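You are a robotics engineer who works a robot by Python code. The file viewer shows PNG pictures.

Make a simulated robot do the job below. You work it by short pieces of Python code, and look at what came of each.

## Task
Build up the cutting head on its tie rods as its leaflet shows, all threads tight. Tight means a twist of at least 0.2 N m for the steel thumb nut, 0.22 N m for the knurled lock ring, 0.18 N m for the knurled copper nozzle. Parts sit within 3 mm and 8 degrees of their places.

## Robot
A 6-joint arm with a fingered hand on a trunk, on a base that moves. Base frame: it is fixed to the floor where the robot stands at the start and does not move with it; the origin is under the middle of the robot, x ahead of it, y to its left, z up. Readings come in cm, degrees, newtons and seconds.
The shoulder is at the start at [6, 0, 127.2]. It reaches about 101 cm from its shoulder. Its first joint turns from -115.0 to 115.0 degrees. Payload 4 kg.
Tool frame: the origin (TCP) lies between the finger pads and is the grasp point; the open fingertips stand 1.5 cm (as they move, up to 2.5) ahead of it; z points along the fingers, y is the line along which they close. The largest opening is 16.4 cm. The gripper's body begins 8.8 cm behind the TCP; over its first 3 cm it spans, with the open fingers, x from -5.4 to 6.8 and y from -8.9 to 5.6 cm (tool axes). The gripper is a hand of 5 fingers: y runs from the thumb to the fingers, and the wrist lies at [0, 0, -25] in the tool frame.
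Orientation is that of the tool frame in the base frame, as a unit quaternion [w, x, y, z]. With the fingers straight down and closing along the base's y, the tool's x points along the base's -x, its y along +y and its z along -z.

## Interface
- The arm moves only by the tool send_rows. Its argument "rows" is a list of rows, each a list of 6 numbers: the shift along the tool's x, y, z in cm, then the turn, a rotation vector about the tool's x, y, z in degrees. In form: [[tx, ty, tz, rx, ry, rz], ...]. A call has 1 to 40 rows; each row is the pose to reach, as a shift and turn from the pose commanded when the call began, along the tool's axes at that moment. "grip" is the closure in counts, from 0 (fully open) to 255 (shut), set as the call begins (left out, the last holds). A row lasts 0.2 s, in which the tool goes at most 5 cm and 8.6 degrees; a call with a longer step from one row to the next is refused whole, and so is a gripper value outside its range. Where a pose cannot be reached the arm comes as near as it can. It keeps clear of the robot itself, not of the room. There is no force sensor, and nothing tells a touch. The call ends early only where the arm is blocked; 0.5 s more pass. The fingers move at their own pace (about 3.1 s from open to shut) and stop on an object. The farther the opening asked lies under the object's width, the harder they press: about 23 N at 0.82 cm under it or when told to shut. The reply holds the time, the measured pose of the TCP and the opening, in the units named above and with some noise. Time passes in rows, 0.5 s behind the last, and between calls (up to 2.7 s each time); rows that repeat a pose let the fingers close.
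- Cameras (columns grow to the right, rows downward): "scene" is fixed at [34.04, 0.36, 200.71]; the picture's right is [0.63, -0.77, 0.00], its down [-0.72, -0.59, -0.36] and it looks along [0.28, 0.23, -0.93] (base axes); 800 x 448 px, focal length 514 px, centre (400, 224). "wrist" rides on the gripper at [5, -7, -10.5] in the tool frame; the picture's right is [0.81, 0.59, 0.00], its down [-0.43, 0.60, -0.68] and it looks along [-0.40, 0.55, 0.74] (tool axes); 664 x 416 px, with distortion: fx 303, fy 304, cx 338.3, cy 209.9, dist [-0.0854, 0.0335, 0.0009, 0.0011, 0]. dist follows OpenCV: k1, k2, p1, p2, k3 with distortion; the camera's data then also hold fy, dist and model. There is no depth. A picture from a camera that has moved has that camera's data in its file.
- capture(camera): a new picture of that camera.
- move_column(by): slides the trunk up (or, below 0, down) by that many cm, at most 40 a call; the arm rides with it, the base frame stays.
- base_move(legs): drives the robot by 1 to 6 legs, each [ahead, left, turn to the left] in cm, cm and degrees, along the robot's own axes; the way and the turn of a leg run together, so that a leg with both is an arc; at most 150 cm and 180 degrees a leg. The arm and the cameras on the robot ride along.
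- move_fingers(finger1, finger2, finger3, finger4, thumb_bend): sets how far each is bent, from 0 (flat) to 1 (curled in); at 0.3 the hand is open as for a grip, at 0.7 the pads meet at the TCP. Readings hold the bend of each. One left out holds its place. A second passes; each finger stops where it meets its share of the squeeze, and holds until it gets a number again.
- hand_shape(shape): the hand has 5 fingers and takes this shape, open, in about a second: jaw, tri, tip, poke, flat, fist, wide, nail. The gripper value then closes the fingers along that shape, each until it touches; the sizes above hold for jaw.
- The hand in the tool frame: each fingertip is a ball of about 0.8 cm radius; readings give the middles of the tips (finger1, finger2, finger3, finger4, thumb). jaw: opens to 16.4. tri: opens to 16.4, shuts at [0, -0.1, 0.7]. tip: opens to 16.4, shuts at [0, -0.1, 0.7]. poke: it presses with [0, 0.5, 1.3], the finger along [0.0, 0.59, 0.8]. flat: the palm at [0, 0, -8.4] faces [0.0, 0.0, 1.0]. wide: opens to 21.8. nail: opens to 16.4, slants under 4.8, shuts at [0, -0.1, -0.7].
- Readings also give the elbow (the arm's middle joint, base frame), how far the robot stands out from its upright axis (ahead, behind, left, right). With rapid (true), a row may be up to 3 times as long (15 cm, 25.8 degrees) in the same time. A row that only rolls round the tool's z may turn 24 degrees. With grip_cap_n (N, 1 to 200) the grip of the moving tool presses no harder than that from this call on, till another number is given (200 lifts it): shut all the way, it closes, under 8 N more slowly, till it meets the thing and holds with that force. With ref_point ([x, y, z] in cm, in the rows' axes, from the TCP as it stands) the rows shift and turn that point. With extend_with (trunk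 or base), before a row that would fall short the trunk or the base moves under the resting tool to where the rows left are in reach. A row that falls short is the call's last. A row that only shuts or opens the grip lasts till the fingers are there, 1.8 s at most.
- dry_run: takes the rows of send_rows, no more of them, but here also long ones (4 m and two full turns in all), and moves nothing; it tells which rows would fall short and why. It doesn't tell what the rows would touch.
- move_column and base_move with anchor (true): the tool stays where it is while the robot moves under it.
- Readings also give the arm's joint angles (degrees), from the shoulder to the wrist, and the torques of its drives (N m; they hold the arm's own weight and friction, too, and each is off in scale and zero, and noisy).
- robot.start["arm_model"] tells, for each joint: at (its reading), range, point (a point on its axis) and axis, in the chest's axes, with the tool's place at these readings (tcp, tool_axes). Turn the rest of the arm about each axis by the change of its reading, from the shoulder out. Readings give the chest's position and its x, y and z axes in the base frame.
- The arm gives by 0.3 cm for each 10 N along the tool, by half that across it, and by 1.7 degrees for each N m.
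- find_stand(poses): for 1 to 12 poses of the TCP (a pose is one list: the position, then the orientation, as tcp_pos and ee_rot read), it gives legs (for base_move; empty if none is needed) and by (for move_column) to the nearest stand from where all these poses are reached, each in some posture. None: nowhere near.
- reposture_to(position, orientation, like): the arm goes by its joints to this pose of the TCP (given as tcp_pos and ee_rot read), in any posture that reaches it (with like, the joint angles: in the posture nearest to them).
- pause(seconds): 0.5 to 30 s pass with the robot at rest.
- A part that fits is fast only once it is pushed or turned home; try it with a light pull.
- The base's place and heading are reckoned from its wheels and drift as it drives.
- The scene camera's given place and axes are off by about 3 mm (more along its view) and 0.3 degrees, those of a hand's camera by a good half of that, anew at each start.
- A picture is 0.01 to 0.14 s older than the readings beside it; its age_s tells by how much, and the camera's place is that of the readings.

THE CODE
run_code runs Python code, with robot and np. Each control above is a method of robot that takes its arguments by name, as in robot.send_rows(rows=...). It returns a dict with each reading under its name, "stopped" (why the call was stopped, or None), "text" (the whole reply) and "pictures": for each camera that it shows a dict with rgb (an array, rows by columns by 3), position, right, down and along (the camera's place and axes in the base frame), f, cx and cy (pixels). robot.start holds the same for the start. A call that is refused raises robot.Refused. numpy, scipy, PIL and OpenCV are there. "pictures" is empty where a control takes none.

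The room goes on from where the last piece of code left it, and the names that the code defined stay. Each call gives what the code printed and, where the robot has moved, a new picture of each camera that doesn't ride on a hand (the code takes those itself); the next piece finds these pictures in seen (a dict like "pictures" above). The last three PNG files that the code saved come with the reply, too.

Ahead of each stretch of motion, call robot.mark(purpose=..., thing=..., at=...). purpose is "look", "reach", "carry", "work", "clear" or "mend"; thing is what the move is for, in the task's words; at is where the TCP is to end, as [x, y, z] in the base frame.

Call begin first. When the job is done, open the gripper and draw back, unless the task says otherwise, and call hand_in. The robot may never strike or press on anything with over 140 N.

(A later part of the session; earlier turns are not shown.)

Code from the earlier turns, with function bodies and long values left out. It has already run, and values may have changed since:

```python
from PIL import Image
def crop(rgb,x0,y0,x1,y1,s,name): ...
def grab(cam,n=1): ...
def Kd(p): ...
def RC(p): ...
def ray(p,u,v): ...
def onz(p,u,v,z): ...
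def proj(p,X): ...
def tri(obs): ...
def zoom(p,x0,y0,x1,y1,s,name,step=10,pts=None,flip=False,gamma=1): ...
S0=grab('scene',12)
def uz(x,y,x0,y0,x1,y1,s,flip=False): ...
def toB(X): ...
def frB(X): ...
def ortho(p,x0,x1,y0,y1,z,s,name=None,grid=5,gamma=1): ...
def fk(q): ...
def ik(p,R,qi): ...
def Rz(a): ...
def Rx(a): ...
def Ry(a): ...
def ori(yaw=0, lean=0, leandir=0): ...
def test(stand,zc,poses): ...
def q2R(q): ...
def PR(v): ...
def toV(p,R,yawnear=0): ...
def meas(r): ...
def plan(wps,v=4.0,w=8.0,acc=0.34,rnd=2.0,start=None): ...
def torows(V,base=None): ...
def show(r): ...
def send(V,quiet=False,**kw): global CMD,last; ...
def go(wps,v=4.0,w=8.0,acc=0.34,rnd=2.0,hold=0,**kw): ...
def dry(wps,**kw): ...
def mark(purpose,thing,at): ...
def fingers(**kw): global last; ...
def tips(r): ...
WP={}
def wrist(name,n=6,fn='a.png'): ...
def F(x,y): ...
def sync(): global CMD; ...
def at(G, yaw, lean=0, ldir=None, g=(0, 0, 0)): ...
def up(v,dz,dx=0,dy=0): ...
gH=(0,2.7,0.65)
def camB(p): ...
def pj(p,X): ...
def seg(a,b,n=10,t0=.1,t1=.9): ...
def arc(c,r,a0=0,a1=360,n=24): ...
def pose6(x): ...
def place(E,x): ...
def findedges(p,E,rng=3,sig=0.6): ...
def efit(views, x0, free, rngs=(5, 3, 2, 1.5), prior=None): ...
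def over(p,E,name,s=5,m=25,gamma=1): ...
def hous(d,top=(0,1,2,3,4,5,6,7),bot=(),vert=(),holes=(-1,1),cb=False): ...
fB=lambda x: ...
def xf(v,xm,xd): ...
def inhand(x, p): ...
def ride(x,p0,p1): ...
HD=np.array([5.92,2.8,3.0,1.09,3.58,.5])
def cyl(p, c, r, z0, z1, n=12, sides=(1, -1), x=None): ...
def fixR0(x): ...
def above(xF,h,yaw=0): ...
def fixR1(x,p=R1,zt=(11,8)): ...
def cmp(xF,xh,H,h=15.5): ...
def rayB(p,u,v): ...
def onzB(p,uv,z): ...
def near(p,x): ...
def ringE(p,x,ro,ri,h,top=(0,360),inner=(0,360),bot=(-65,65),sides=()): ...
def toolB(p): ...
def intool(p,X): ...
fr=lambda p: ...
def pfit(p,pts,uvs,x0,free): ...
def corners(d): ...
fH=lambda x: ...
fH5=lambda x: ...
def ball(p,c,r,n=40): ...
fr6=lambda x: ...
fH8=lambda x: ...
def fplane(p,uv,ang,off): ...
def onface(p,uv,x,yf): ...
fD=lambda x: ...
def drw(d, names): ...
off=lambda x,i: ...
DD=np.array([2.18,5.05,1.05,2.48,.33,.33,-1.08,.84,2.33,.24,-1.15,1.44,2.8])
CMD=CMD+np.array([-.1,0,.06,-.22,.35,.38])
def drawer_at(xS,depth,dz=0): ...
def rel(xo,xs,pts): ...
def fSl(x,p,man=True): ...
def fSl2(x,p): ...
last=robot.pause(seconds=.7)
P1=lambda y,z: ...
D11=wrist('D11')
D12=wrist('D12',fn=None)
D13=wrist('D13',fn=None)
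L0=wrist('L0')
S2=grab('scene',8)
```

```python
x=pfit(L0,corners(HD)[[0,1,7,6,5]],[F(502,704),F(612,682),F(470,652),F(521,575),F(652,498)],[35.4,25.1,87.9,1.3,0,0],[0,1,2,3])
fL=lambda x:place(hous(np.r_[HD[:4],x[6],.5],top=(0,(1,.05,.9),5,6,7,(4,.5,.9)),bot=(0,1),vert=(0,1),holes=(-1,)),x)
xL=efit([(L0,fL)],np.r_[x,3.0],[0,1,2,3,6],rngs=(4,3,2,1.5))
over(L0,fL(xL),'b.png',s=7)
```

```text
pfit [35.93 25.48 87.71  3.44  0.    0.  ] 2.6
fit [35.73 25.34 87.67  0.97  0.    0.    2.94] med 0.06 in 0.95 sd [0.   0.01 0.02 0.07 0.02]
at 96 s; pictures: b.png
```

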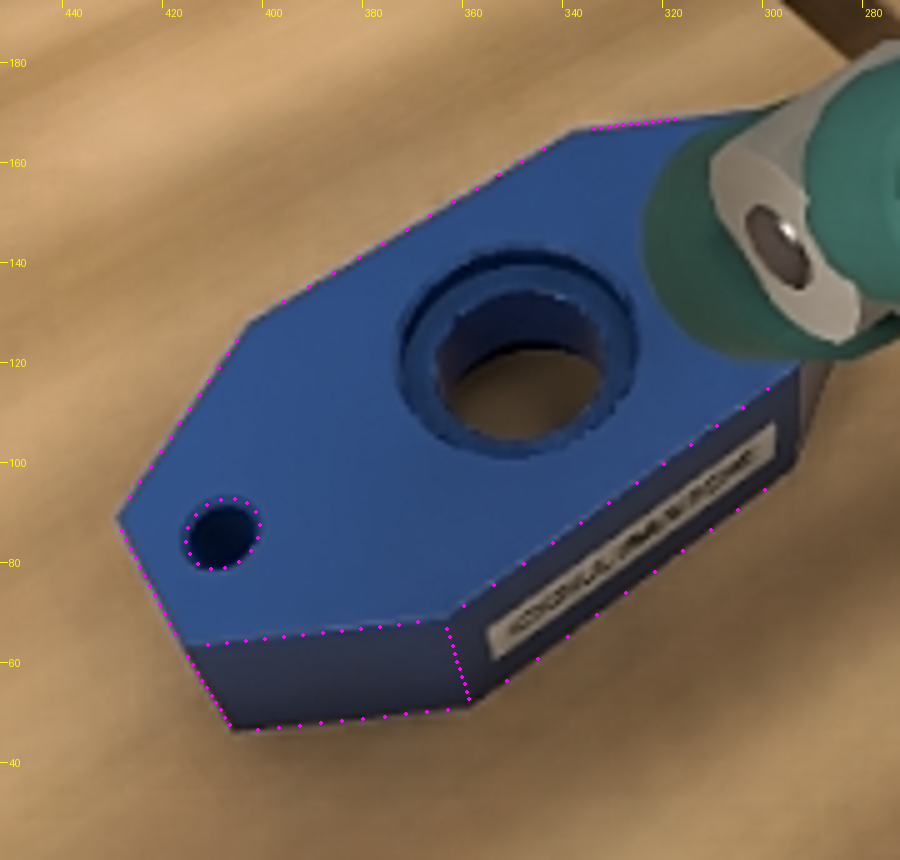

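```python
CMD=CMD+np.array([.12,.02,.05,0,-.2,-.08])
t=at([35.73,25.34,86.68],1.0,7.5,g=gH);print(t)
go([up(t,4),t],v=3)
fingers(finger2=0.5,finger3=0.5,thumb_bend=0.8);show(last)
L1=wrist('L1')
HB=np.r_[HD[:4],3.0,.5]
fB2=lambda x,d=HB:place(hous(d,top=(0,1,2,3,(4,.1,.35),5,(6,.7,.9),7),bot=(0,(1,.1,.35)),vert=(0,1),holes=(-1,1)),x)
xL1=efit([(L1,fB2)],xL[:6]+[0,.2,.05,0,0,0],range(6),rngs=(6,4,3,2,1.5))
over(L1,fB2(xL1),'b.png',s=6)
```

```text
[35.77819906 22.57867748 86.97201844  1.          7.49885771  0.13089305]
t 98.1 meas [35.82 22.71 87.06  1.33  7.5   0.2 ] d [ 0.04  0.13  0.09  0.33 -0.    0.07] w 9.76 q [18.4, 66.2, 0.0, 69.1, 4.2, 37.6, -23.1] tq [1.15, -29.46, 0.85, -5.64, -0.01, -0.32, 0.02] chest z 127.27 
bend [0.06, 0.39, 0.39, 0.05, 0.73] r [11.65  7.13  7.11 11.61  0.24] z [-0.98  1.01  0.97 -1.02  0.42] lat [-0.02 -0.08  0.17 -0.   -0.05] w 10.14
t 99.4 meas [35.82 22.68 87.05  1.33  7.5   0.2 ] d [ 0.04  0.1   0.08  0.33 -0.    0.07] w 10.14 q [18.4, 66.2, 0.0, 68.9, 4.1, 37.9, -23.0] tq [0.95, -29.37, 0.81, -6.66, 0.29, -0.62, -0.05] chest z 127.27 
fit [35.82 25.92 87.75  0.65  0.3  -0.22] med 0.15 in 0.95 sd [0.   0.01 0.01 0.09 0.07 0.06]
at 99 s; pictures: scene, a.png, b.png
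```

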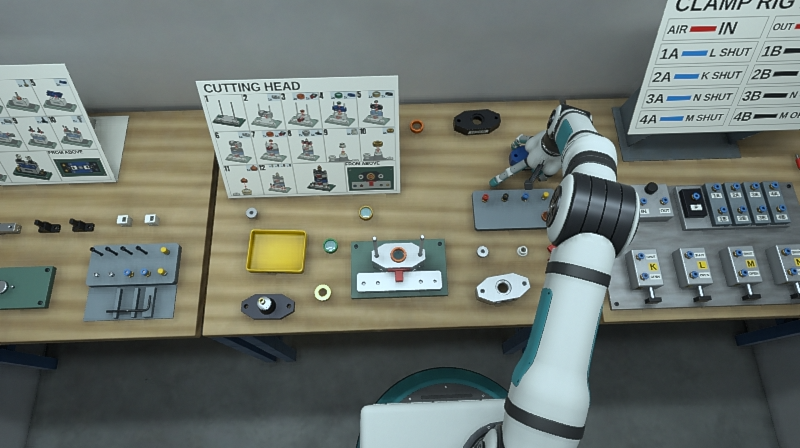

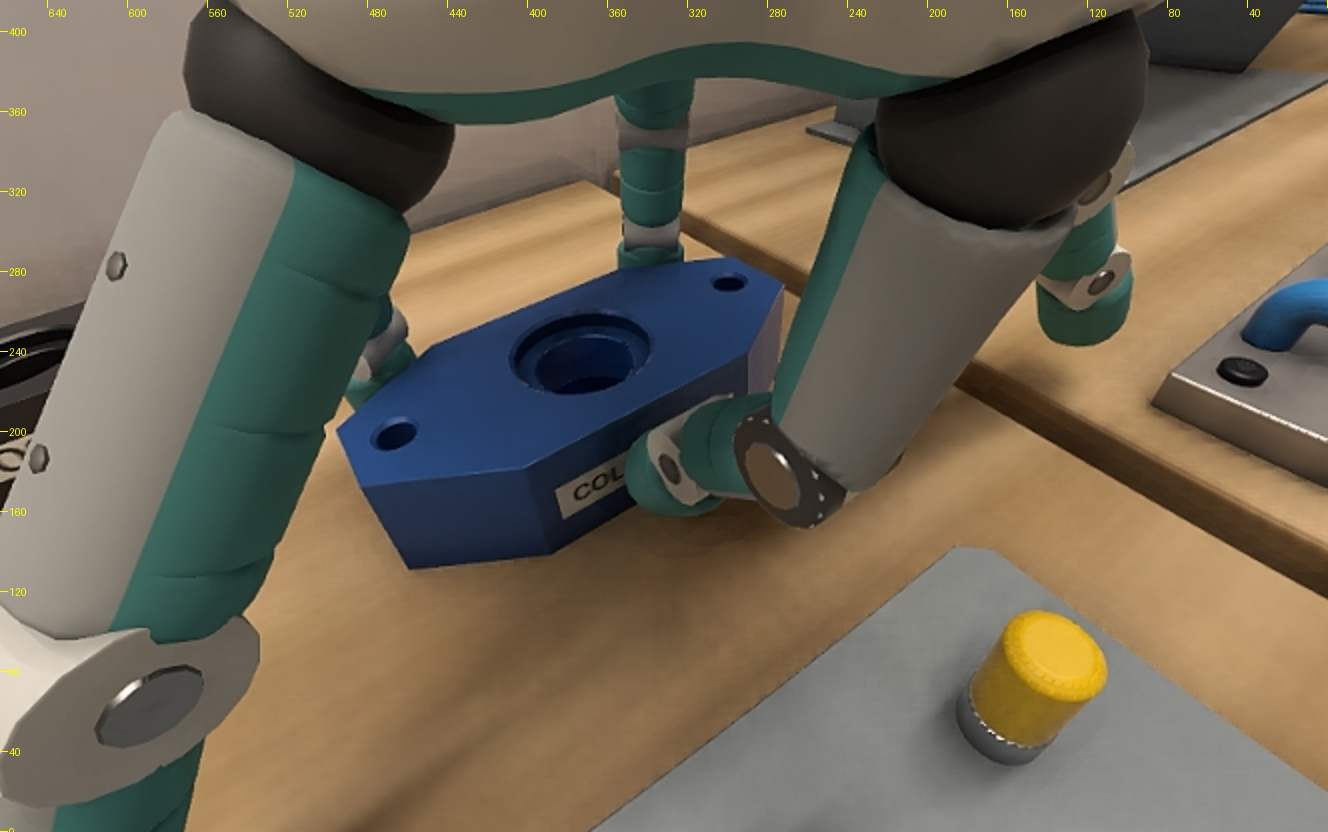

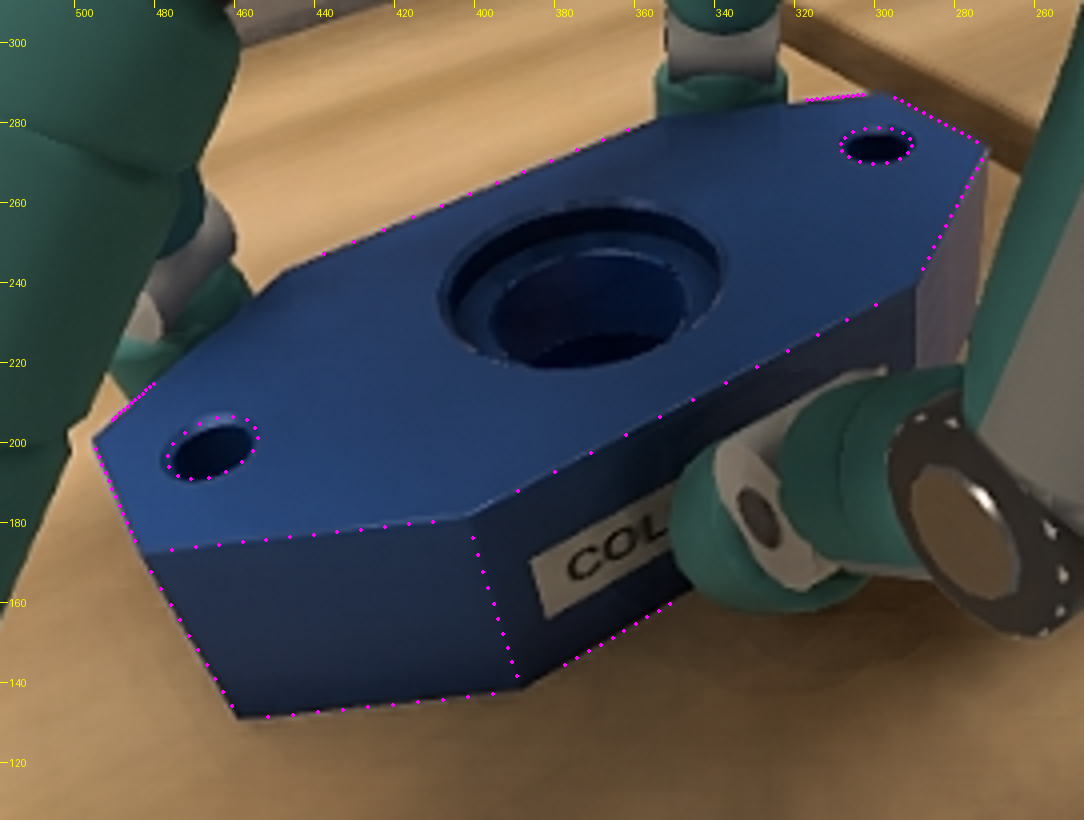

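```python
xR=np.array([.70,-.08,88.25,-.6,0,0])
xm=xL1.copy();xm[4]-=.2
tg=xf(CMD,xm,above(xR,15.5+1.0+3.0));print(tg)
mark('carry','blue collimator housing',up(tg,-13))
go([up(CMD,6),[27,16,108,1,7.5,0],up(tg,2.5,8,4),up(tg,2.2),tg],v=3.8,rnd=1.5)
L2=wrist('L2')
xL2=efit([(L2,fB2)],ride(xL1,L1,L2),range(6),rngs=(4,3,2,1.5));print(ride(xL1,L1,L2).round(2))
def fStack(p,h,zt=(7.5,5),top=(0,1,2,(3,.1,.5),(6,.1,.4),7)):
    def f(x):
        E=[place(hous(HD,top=top,holes=()),above(x,h))]
        E+=[cyl(p,(-4.8,0),.4,h+.6,h+zt[0],25,x=x),cyl(p,(4.8,0),.4,h+.6,h+zt[1],15,x=x)]
        E.append(place(np.r_[arc([-4.8,-5.2,0],.46,n=12),arc([4.8,-5.2,0],.46,n=12),arc([8,-5.2,0],.37,n=12)],x))
        return np.concatenate(E)
    return f
f=fStack(L2,3.6);xF2=efit([(L2,f)],xR,range(6),rngs=(4,3,2,1.5))
over(L2,np.r_[f(xF2),fB2(xL2)],'b.png')
cmp(xF2,xL2,3.0);cmp(xR,xL2,3.0)
```

```text
[  0.57739871  -3.42152465 106.97398673  -0.26675137   7.40074629   0.18454009]
t 104.1 meas [  0.51  -3.33 106.93  -0.16   7.4    0.31] d [-0.07  0.1  -0.04  0.1   0.    0.13] w 10.14 q [-21.9, 10.6, 0.0, 131.1, -4.5, 31.2, 25.6] tq [1.58, -16.24, 0.72, -6.12, 0.08, -0.59, -0.05] chest z 127.14 
fit [  0.53  -0.19 107.72  -0.7    0.72   0.49] med 0.14 in 0.92 sd [0.   0.01 0.01 0.08 0.07 0.06]
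[  0.54  -0.2  107.77  -0.89   0.35   0.2 ]
fit [ 0.76 -0.01 88.17 -0.73 -0.15 -0.05] med 0.15 in 0.98 sd [0.01 0.01 0.02 0.07 0.15 0.06]
holes-rods [[-0.24, -0.18, 1.0], [-0.24, -0.19, 1.1]]
holes-rods [[-0.19, -0.08, 0.92], [-0.19, -0.06, 1.01]]
at 104 s; pictures: scene, a.png, b.png
```

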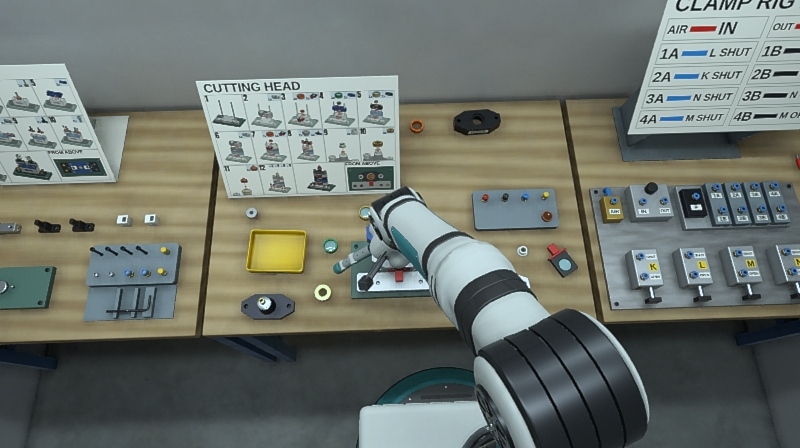

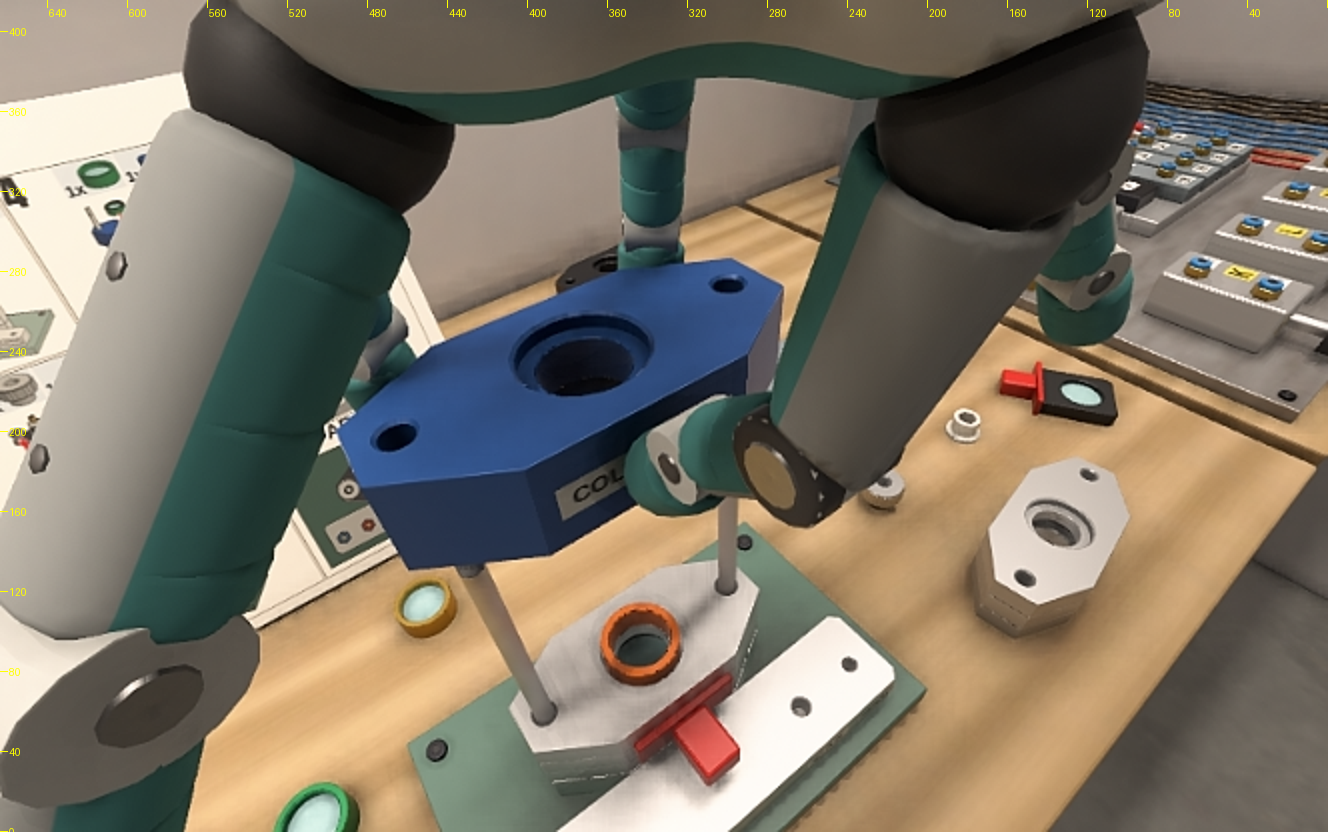

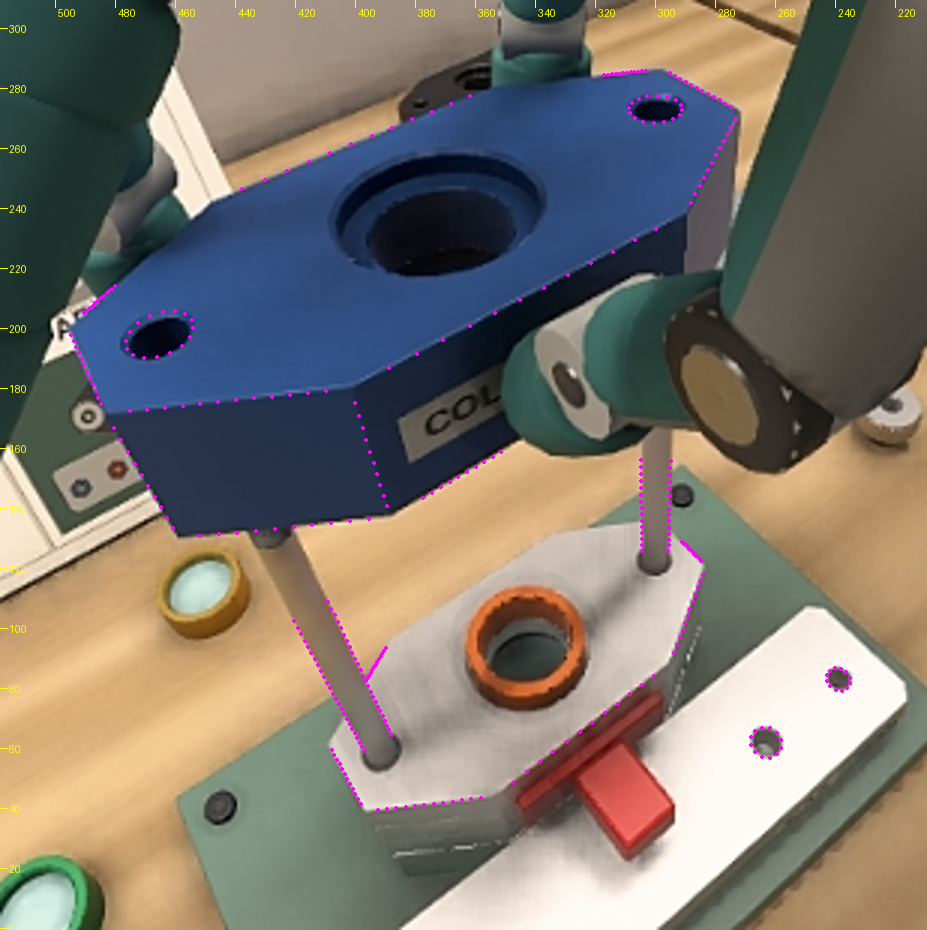

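```python
n=['pO','pI','hL','hR','hE','hEb','hLb','pBL','pVL']
x=efit([(L2,lambda x:place(drw(DD,n),x))],drawer_at(above(xF2,3.6),5.05),[0,1],rngs=(3,2,1.5));print('drawer',rel(x,above(xF2,3.6),[[0,0,0]]))
xa=xF2.copy();xa[4:]*=.5
go([xf(CMD,xL2,above(xa,15.5+.45+3.0))],v=1,w=2)
L3=wrist('L3',fn=None)
xL3=efit([(L3,fB2)],ride(xL2,L2,L3),range(6),rngs=(3,2,1.5))
f=fStack(L3,3.6,zt=(7.5,4.5));xF3=efit([(L3,f)],xF2,range(6),rngs=(4,3,2,1.5))
cmp(xF3,xL3,3.0)
```

```text
fit [ 0.74 -2.88 90.5  -0.73 -0.15 -0.05] med 0.34 in 0.82 sd [0.01 0.01]
drawer [[ 0.02 -2.88 -1.28]]
t 104.9 meas [  0.76  -3.26 106.34  -0.27   6.76  -0.23] d [-0.03 -0.03 -0.08 -0.01  0.16  0.1 ] w 10.14 q [-21.6, 11.8, 0.0, 130.6, -5.2, 31.3, 25.9] tq [1.53, -15.96, 0.82, -6.23, 0.06, -0.42, -0.06] chest z 127.15 
fit [  0.73   0.1  107.15  -0.69   0.25  -0.08] med 0.18 in 0.91 sd [0.   0.01 0.01 0.08 0.08 0.06]
fit [ 0.71  0.11 88.23 -0.9  -0.24 -0.07] med 0.15 in 0.97 sd [0.01 0.01 0.02 0.07 0.17 0.06]
holes-rods [[0.05, -0.04, 0.42], [0.05, -0.08, 0.43]]
at 105 s; pictures: scene
```

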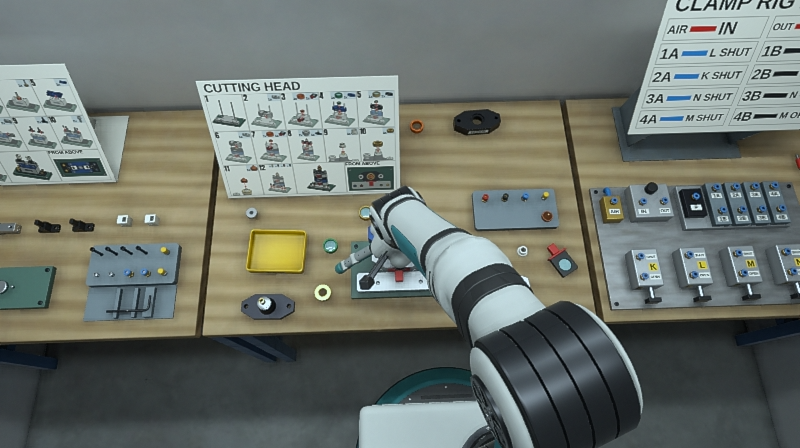

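```python
def enter(pa,xa,f,dxy,d1=1.5):
    go([up(CMD,-.25,*dxy),up(CMD,-d1,*dxy)],v=.6,rnd=.1)
    p=wrist('tmp',fn=None);xp=ride(xa,pa,p);x=efit([(p,f)],xp,range(6),rngs=(3,2,1.5));print('slip',(x-xp).round(2))
    return p,x,np.abs(x-xp)[:3].max()<.1 and np.abs(x-xp)[3:].max()<1.2 and abs(last['tcp_pos'][2]-CMD[2])<.3
p,x,ok=enter(L3,xL3,fB2,(-.05,.05))
if ok:
    dz=x[2]-(xF3[2]+3.6+3.0)
    go([up(CMD,-dz+1.0)],v=1.8,quiet=True);go([up(CMD,-1.1)],v=.5)
    L4=wrist('L4');print(ride(x,p,L4));xL4=efit([(L4,fB2)],ride(x,p,L4),range(6),rngs=(3,2,1.5))
```

```text
t 106.1 meas [  0.74  -3.13 104.84  -0.27   6.76  -0.23] d [-0.01  0.04 -0.08 -0.01  0.16  0.1 ] w 10.14 q [-21.7, 14.0, 0.0, 130.7, -5.5, 29.0, 26.3] tq [1.23, -16.41, 0.69, -5.98, -0.06, -0.54, 0.0] chest z 127.14 
fit [  0.63   0.07 105.58  -0.7    0.23  -0.1 ] med 0.16 in 0.91 sd [0.   0.01 0.01 0.07 0.07 0.05]
slip [ 0.    0.   -0.   -0.05  0.01 -0.01]
t 109.4 meas [ 0.6  -3.28 94.14 -0.27  6.87 -0.19] d [-0.14 -0.1   0.08 -0.01  0.26  0.15] w 10.15 q [-21.8, 30.5, 0.0, 129.5, -11.5, 13.8, 32.7] tq [0.89, -19.11, 0.89, -3.34, 0.02, -0.38, 0.0] chest z 127.15 
[ 0.68551477 -0.16416495 94.92800116 -0.7379052   0.31483296 -0.19735779]
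fit [ 0.69 -0.15 94.93 -0.86  0.31 -0.27] med 0.18 in 0.96 sd [0.   0.01 0.01 0.07 0.07 0.05]
at 109 s; pictures: scene, a.png
```

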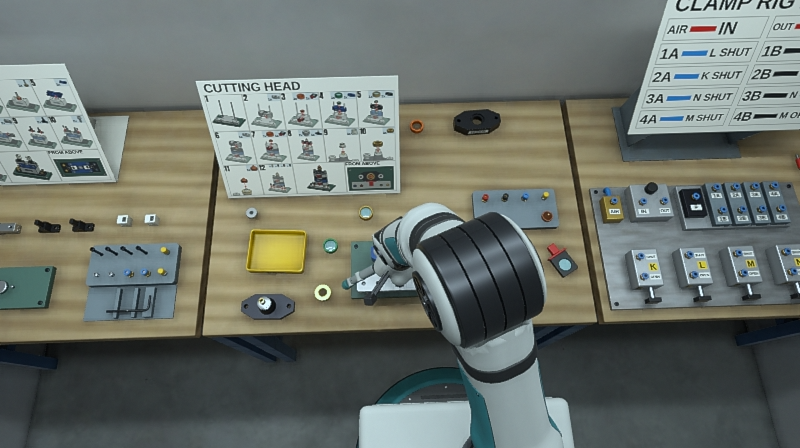

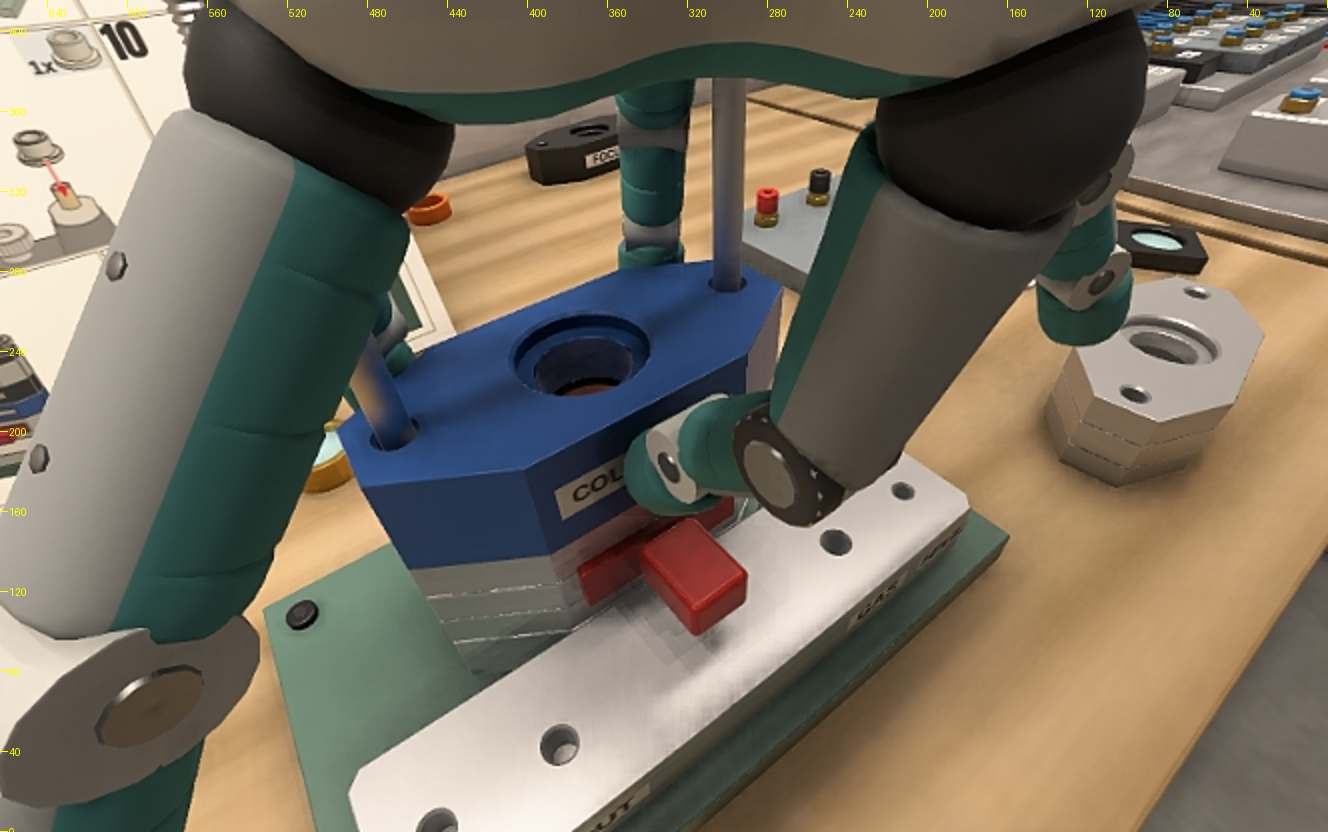

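```python
go([up(CMD,-.15)],v=.5)
mark('clear','blue collimator housing',up(CMD,13))
last=robot.hand_shape(shape='tri');tips(last)
L5=wrist('L5',fn='b.png')
go([up(CMD,13)],v=3.5);tips(last)
mark('reach','green lens',[-14.95,4.8,86.9])
go([[-10,2.5,107,25,2,0],[-14.95,4.8,104,35,0,0],[-14.95,4.8,93,35,0,0]],v=3.5,grip=165);tips(last)
M0=wrist('M0')
```

```text
t 109.7 meas [ 0.61 -3.27 94.1  -0.27  6.87 -0.19] d [-0.14 -0.09  0.19 -0.01  0.26  0.15] w 10.15 q [-21.8, 30.6, 0.0, 129.5, -11.7, 13.7, 32.9] tq [1.81, -17.21, 0.76, -4.06, -0.07, -0.66, -0.01] chest z 127.16 
bend [0.0, 0.31, 0.31, 0.0, 0.32] r [11.86  8.92  8.83 11.83  8.45] z [-1.12  0.75  0.73 -1.11  0.86] lat [-0.08  0.03 -0.01  0.04  0.05] w 15.49
t 112.5 meas [  0.66  -3.05 106.86  -0.16   6.66  -0.27] d [-0.09  0.13 -0.05  0.1   0.05  0.06] w 16.38 q [-21.7, 11.4, 0.0, 130.1, -4.9, 32.3, 25.7] tq [1.49, -14.72, 0.77, -5.07, 0.04, -0.17, -0.09] chest z 127.15 
bend [0.0, 0.3, 0.3, 0.0, 0.3] r [11.86  9.04  9.03 11.83  8.98] z [-1.12  0.66  0.67 -1.11  0.71] lat [-0.08 -0.06 -0.04  0.04  0.05] w 16.38
t 115.3 meas [-14.87   4.6   92.99  34.82   0.33   0.14] d [ 0.08 -0.2  -0.01 -0.18  0.33  0.14] w 5.6 q [-32.5, 46.8, 0.0, 97.1, 0.0, 35.6, -2.5] tq [1.26, -24.94, 0.83, -4.78, 0.06, -0.08, -0.02] chest z 127.16 
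bend [0.0, 0.58, 0.58, 0.0, 0.56] r [11.67  3.44  3.29 11.76  3.57] z [-0.97  0.6   0.61 -0.84  0.55] lat [-0.01 -0.01  0.    0.02 -0.06] w 5.6
at 115 s; pictures: scene, b.png, a.png
```

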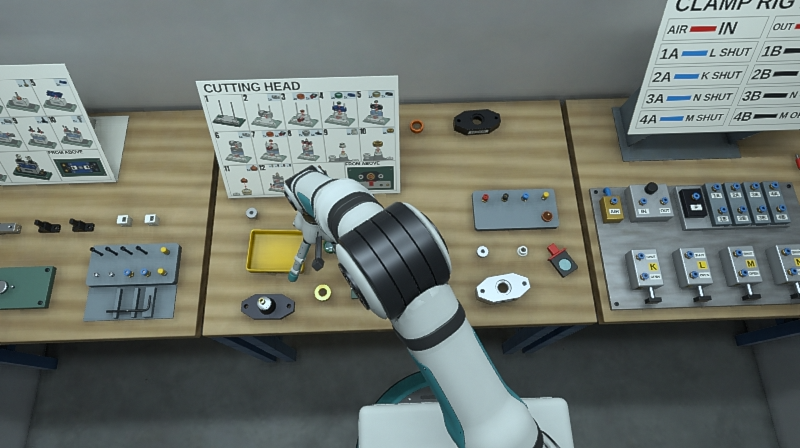

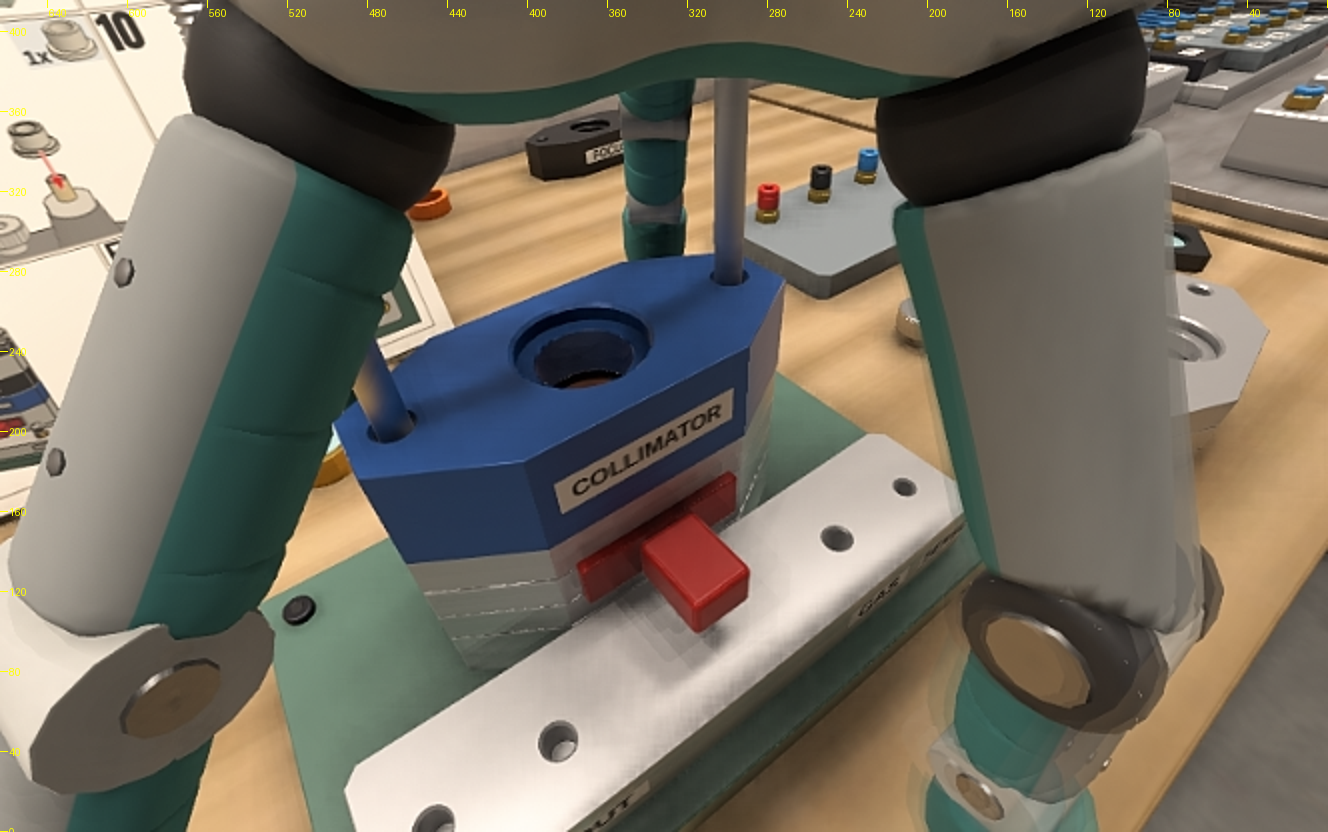

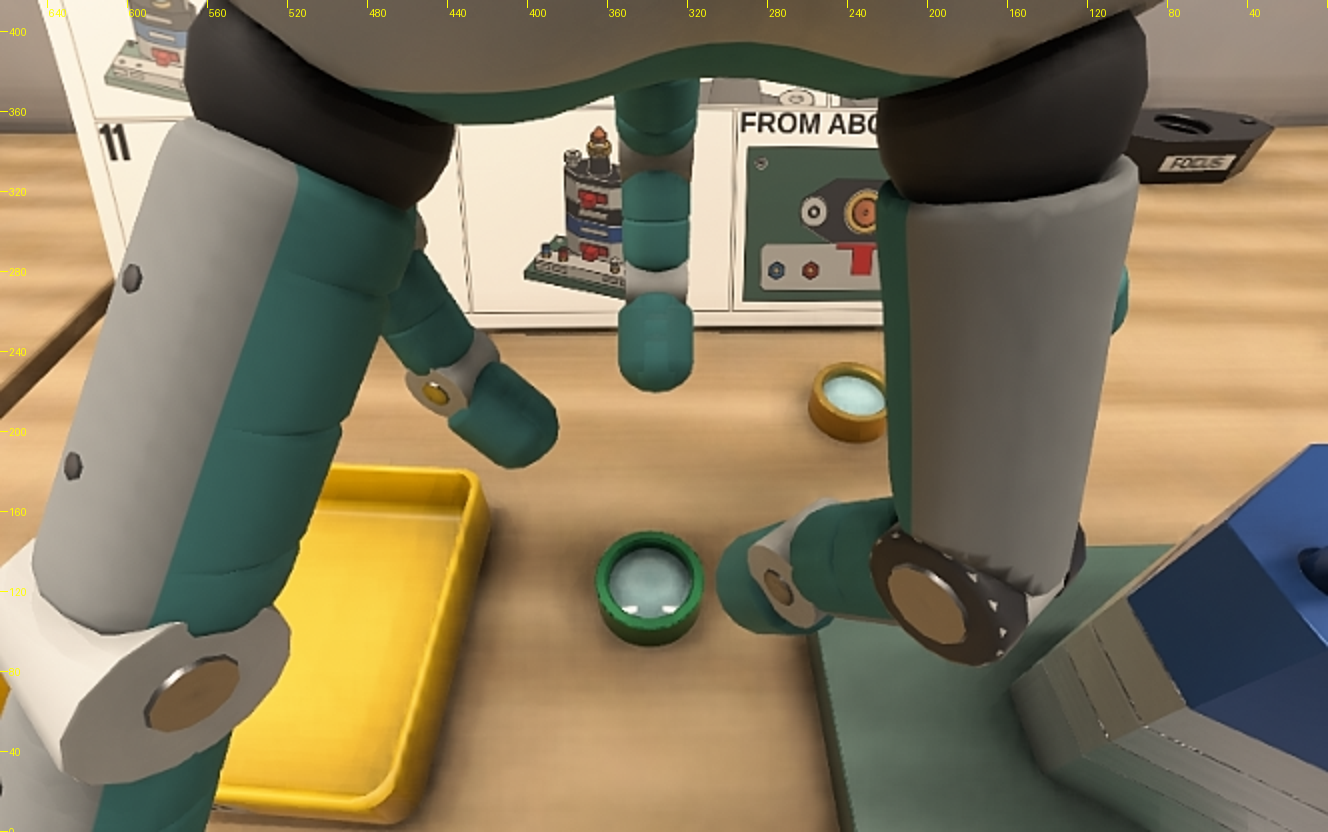

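```python
def lensE(p,x,d,top=(0,360),inner=(-70,70),bot=(-65,65),sides=()):
    return ringE(p,x,d[0],d[1],d[2],top=top,inner=inner,bot=bot,sides=sides)
vs=[M0,WP['G0'],WP['G1'],WP['R3'],WP['D7'],WP['D9']]
kw=[{},{},dict(top=(-60,20),bot=(-60,40)),{},{},{}]
kw[2]=dict(top=(150,380),bot=(-65,40),inner=(-70,30))
xs=[efit([(p,lambda x:lensE(p,x,[1.69,1.33,1.2],**k))],[-14.95,4.8,86.1,0,0,0],[0,1],rngs=(5,3,2,1.5)) for p,k in zip(vs,kw)]
x0=np.r_[np.mean(xs,0),1.69,1.33,1.2,np.concatenate([np.r_[(x-np.mean(xs,0))[:2],0] for x in xs])]
xg=efit([(p,lambda x,p=p,i=i:lensE(p,x[:6]+np.r_[x[9+3*i:12+3*i],0,0,0],x[6:9],**kw[i])) for i,p in enumerate(vs)],x0,[0,1,2]+list(range(6,27)),rngs=(2,1.5,1.5),prior=lambda z:z[9:]*8)
over(M0,lensE(M0,xg[:6]+np.r_[xg[9:12],0,0,0],xg[6:9]),'b.png',s=12,m=10,gamma=.7)
```

```text
fit [-15.13   4.88  86.1    0.     0.     0.  ] med 0.32 in 0.85 sd [0.01 0.  ]
fit [-15.06   4.79  86.1    0.     0.     0.  ] med 0.4 in 0.71 sd [0.   0.01]
fit [-15.06   4.87  86.1    0.     0.     0.  ] med 0.37 in 0.76 sd [0.   0.01]
fit [-15.18   4.7   86.1    0.     0.     0.  ] med 0.29 in 0.96 sd [0.01 0.01]
fit [-14.99   4.83  86.1    0.     0.     0.  ] med 0.5 in 0.69 sd [0.02 0.02]
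fit [-15.     4.86  86.1    0.     0.     0.  ] med 0.21 in 0.7 sd [0.01 0.01]
fit [-15.11   4.78  86.21   0.     0.     0.     1.68   1.3    1.29  -0.02   0.01   0.06  -0.01  -0.01  -0.01  -0.15  -0.01   0.16   0.02  -0.05  -0.01   0.01   0.21  -0.24   0.14   0.05  -0.02] med 0.19 in 0.92 sd [0.03 0.03 0.04 0.   0.   0.01 0.03 0.03 0.05 0.03 0.02 0.03 0.04 0.02 0.04 0.04 0.03 0.03 0.04 0.06 0.06 0.06 0.06 0.04]
at 115 s; pictures: b.png
```

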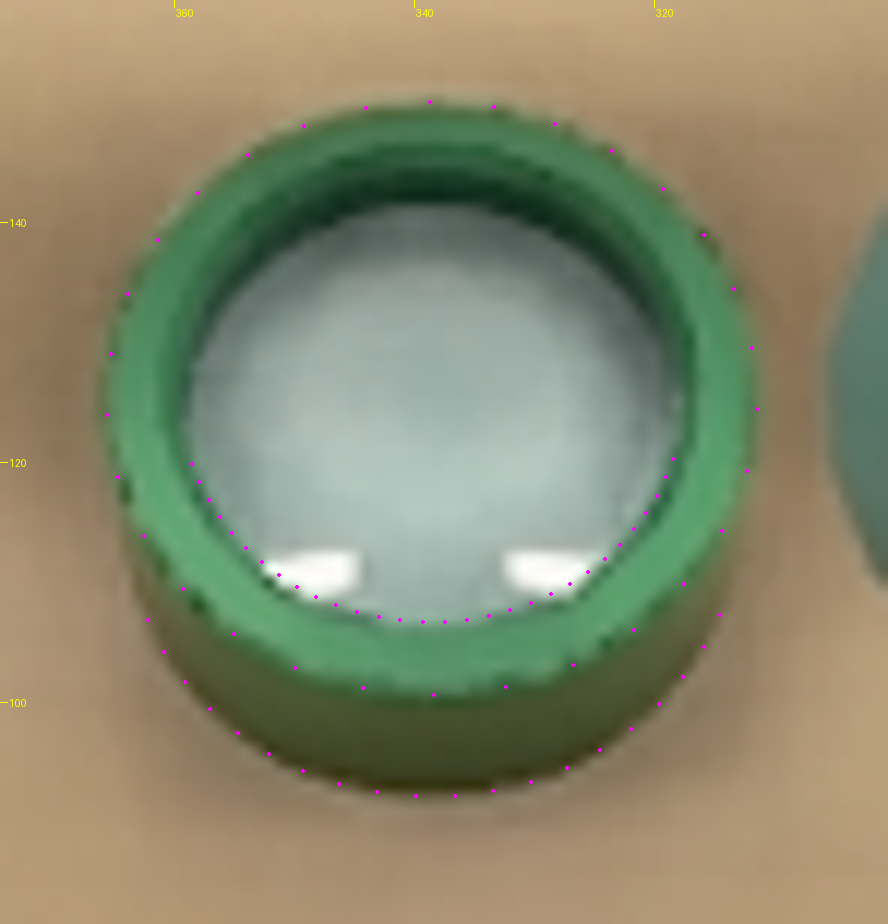

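```python
t=np.array([-15.12,4.8,87.0,35,0,0])-np.array([.03,-.1,.03,-.1,.25,.1])
go([up(t,2.5),t],v=2.5,grip_cap_n=9)
M1=wrist('M1',fn=None)
LD=np.array([1.69,1.3,1.28])
x=efit([(M1,lambda x:lensE(M1,x,LD))],xg[:6],[0,1,2],rngs=(4,3,2,1.5));print(intool(M1,x[:3]))
send([CMD]*4,grip=255);tips(last)
M2=wrist('M2')
```

```text
t 116.7 meas [-15.25   4.79  86.9   35.05   0.24  -0.09] d [-0.1  -0.11 -0.07 -0.05  0.49  0.01] w 5.71 q [-32.7, 55.0, 0.0, 93.0, 0.0, 31.8, -2.6] tq [0.99, -25.96, 0.86, -4.51, -0.02, -0.18, 0.02] chest z 127.16 
fit [-15.18   4.86  86.26   0.     0.     0.  ] med 0.15 in 0.9 sd [0.   0.01 0.02]
[-0.10167885 -0.03693679  0.68912264]
t 119.0 meas [-15.26   4.8   86.93  35.05   0.24  -0.09] d [-0.11 -0.1  -0.04 -0.05  0.49  0.01] w 2.8 q [-32.7, 54.9, 0.0, 93.0, 0.0, 31.8, -2.5] tq [1.38, -25.5, 0.76, -4.47, 0.06, -0.04, -0.03] chest z 127.16 
bend [0.18, 0.63, 0.62, 0.18, 0.63] r [10.5   2.25  2.34 10.44  2.12] z [-0.12  0.64  0.72 -0.1   0.68] lat [ 0.08  0.05  0.07  0.07 -0.05] w 2.8
at 119 s; pictures: scene, a.png
```

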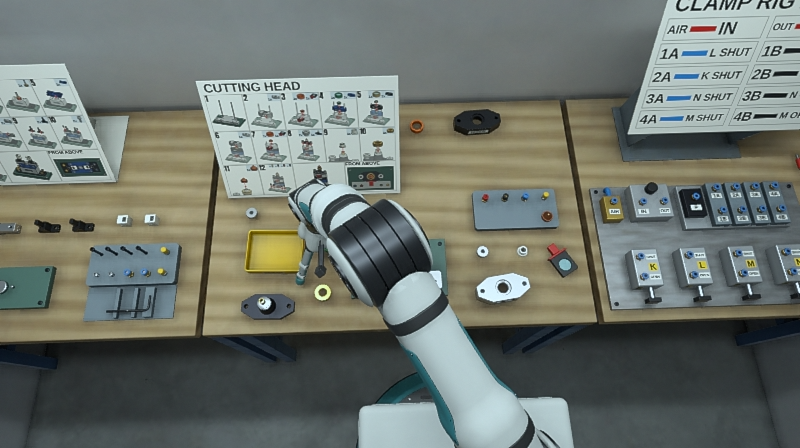

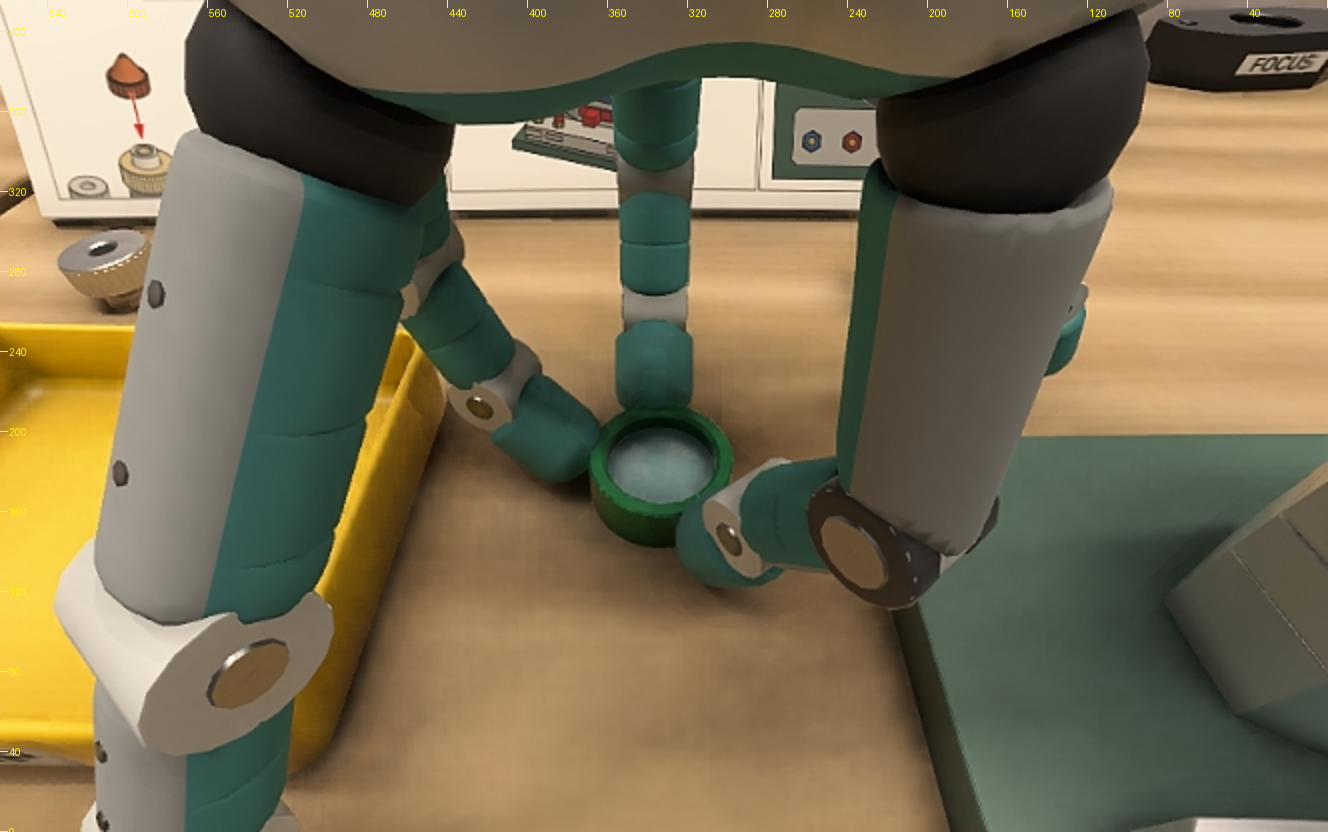

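```python
S3=grab('scene',8)
a=np.concatenate([S0['rgb'][220:285,238:320],S3['rgb'][220:285,238:320]],1)
Image.fromarray(a).resize((a.shape[1]*8,a.shape[0]*8),Image.BICUBIC).save('b.png')
fM=lambda p:(lambda x:np.r_[lensE(p,x,LD,top=(-60,10),inner=(-80,25),bot=(-75,5)),lensE(p,x,LD,top=(100,260),inner=None,bot=None)])
xm2=efit([(M2,fM(M2))],x,[0,1,2],rngs=(4,3,2,1.5));print(intool(M2,xm2[:3]))
xm2b=efit([(M2,fM(M2))],xm2,[0,1,2,4,5],rngs=(2,1.5))
over(M2,fM(M2)(xm2),'c.png',s=10,m=25,gamma=.7)
```

```text
fit [-15.29   5.06  86.23   0.     0.     0.  ] med 0.31 in 0.92 sd [0.   0.01 0.02]
[-0.13751845  0.18885945  0.75347805]
fit [-15.28   5.03  86.26   0.     0.05   2.05] med 0.2 in 0.94 sd [0.   0.01 0.02 0.21 0.29]
at 119 s; pictures: b.png, c.png
```

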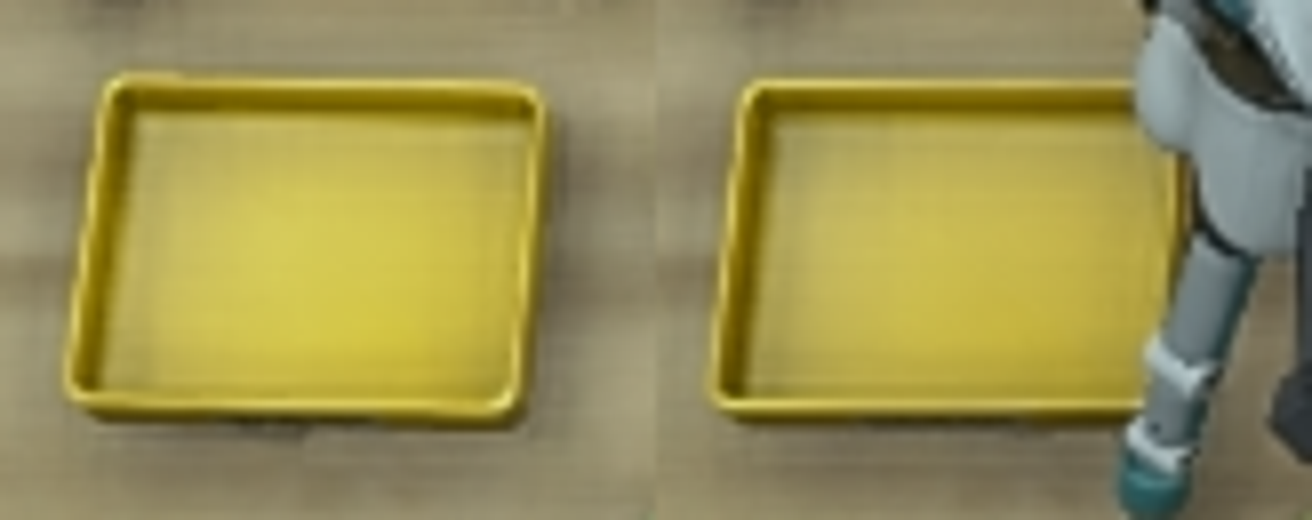

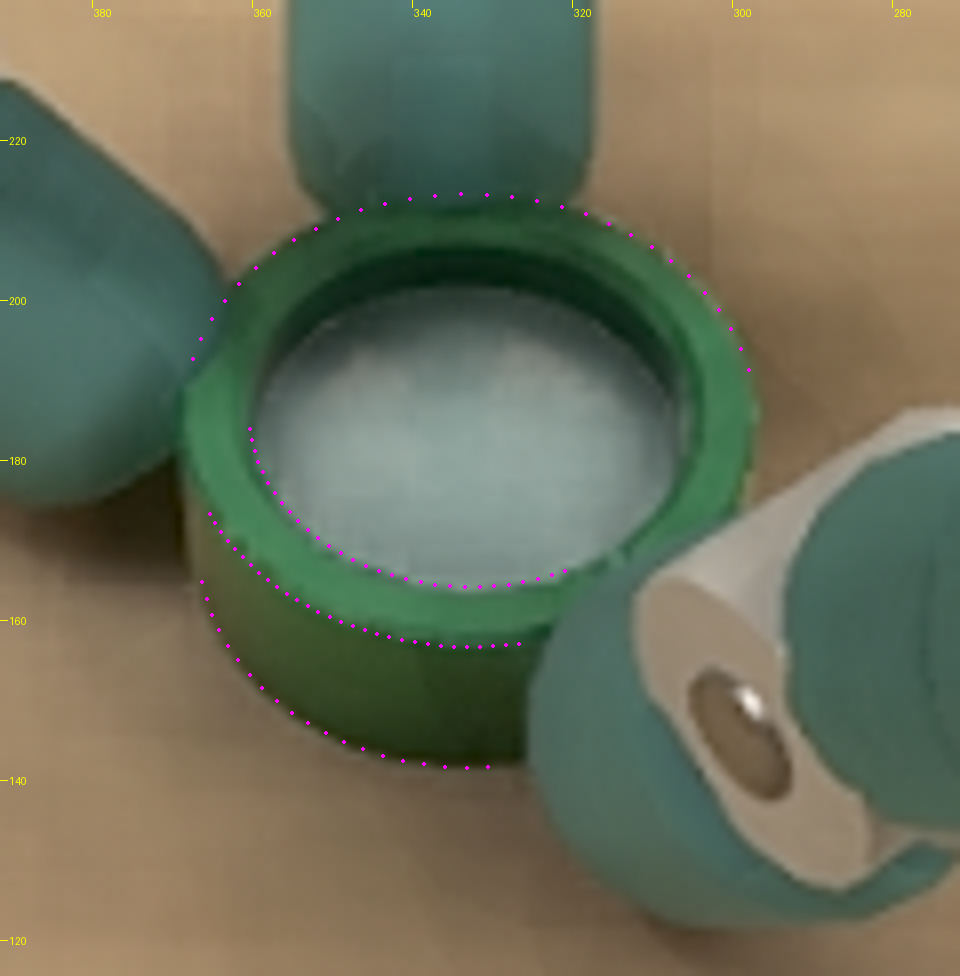

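```python
xm2[3]=CMD[3]
xBl=np.array([.70,-.08,94.88,-.6,0,0])
tg=xf(CMD,xm2,above(xBl,1.28+1.3));print(tg)
mark('carry','green lens',up(tg,-1.5))
go([up(CMD,17),[-9,2.8,107.5,22,0,0],up(tg,9.5),tg],v=3.5,rnd=1.5);tips(last)
M3=wrist('M3')
xm3=efit([(M3,fM(M3))],ride(xm2,M2,M3),[0,1,2,4,5],rngs=(3,2,1.5));print(ride(xm2,M2,M3).round(2),intool(M3,xm3[:3]))
```

```text
[ 0.71570774 -0.29208239 98.20300446 -0.6        -0.261375    0.06467695]
t 122.6 meas [ 0.65 -0.23 98.12 -0.69 -0.15  0.06] d [-0.06  0.06 -0.08 -0.09  0.11 -0.01] w 2.83 q [-18.9, 29.2, 0.0, 120.3, 0.1, 30.4, 19.2] tq [1.26, -19.52, 0.74, -4.25, 0.11, -0.13, -0.05] chest z 127.11 
bend [0.27, 0.64, 0.62, 0.27, 0.63] r [9.49 2.25 2.36 9.39 2.12] z [0.58 0.64 0.77 0.51 0.68] lat [ 0.09  0.05 -0.04  0.01 -0.05] w 2.83
fit [ 0.76 -0.27 97.48 -0.63  0.36  2.27] med 0.17 in 0.95 sd [0.01 0.01 0.02 0.27 0.2 ]
[ 0.77 -0.24 97.39 -0.63 -0.4   0.11] [-0.12659679  0.15141383  0.6645112 ]
at 123 s; pictures: scene, a.png
```

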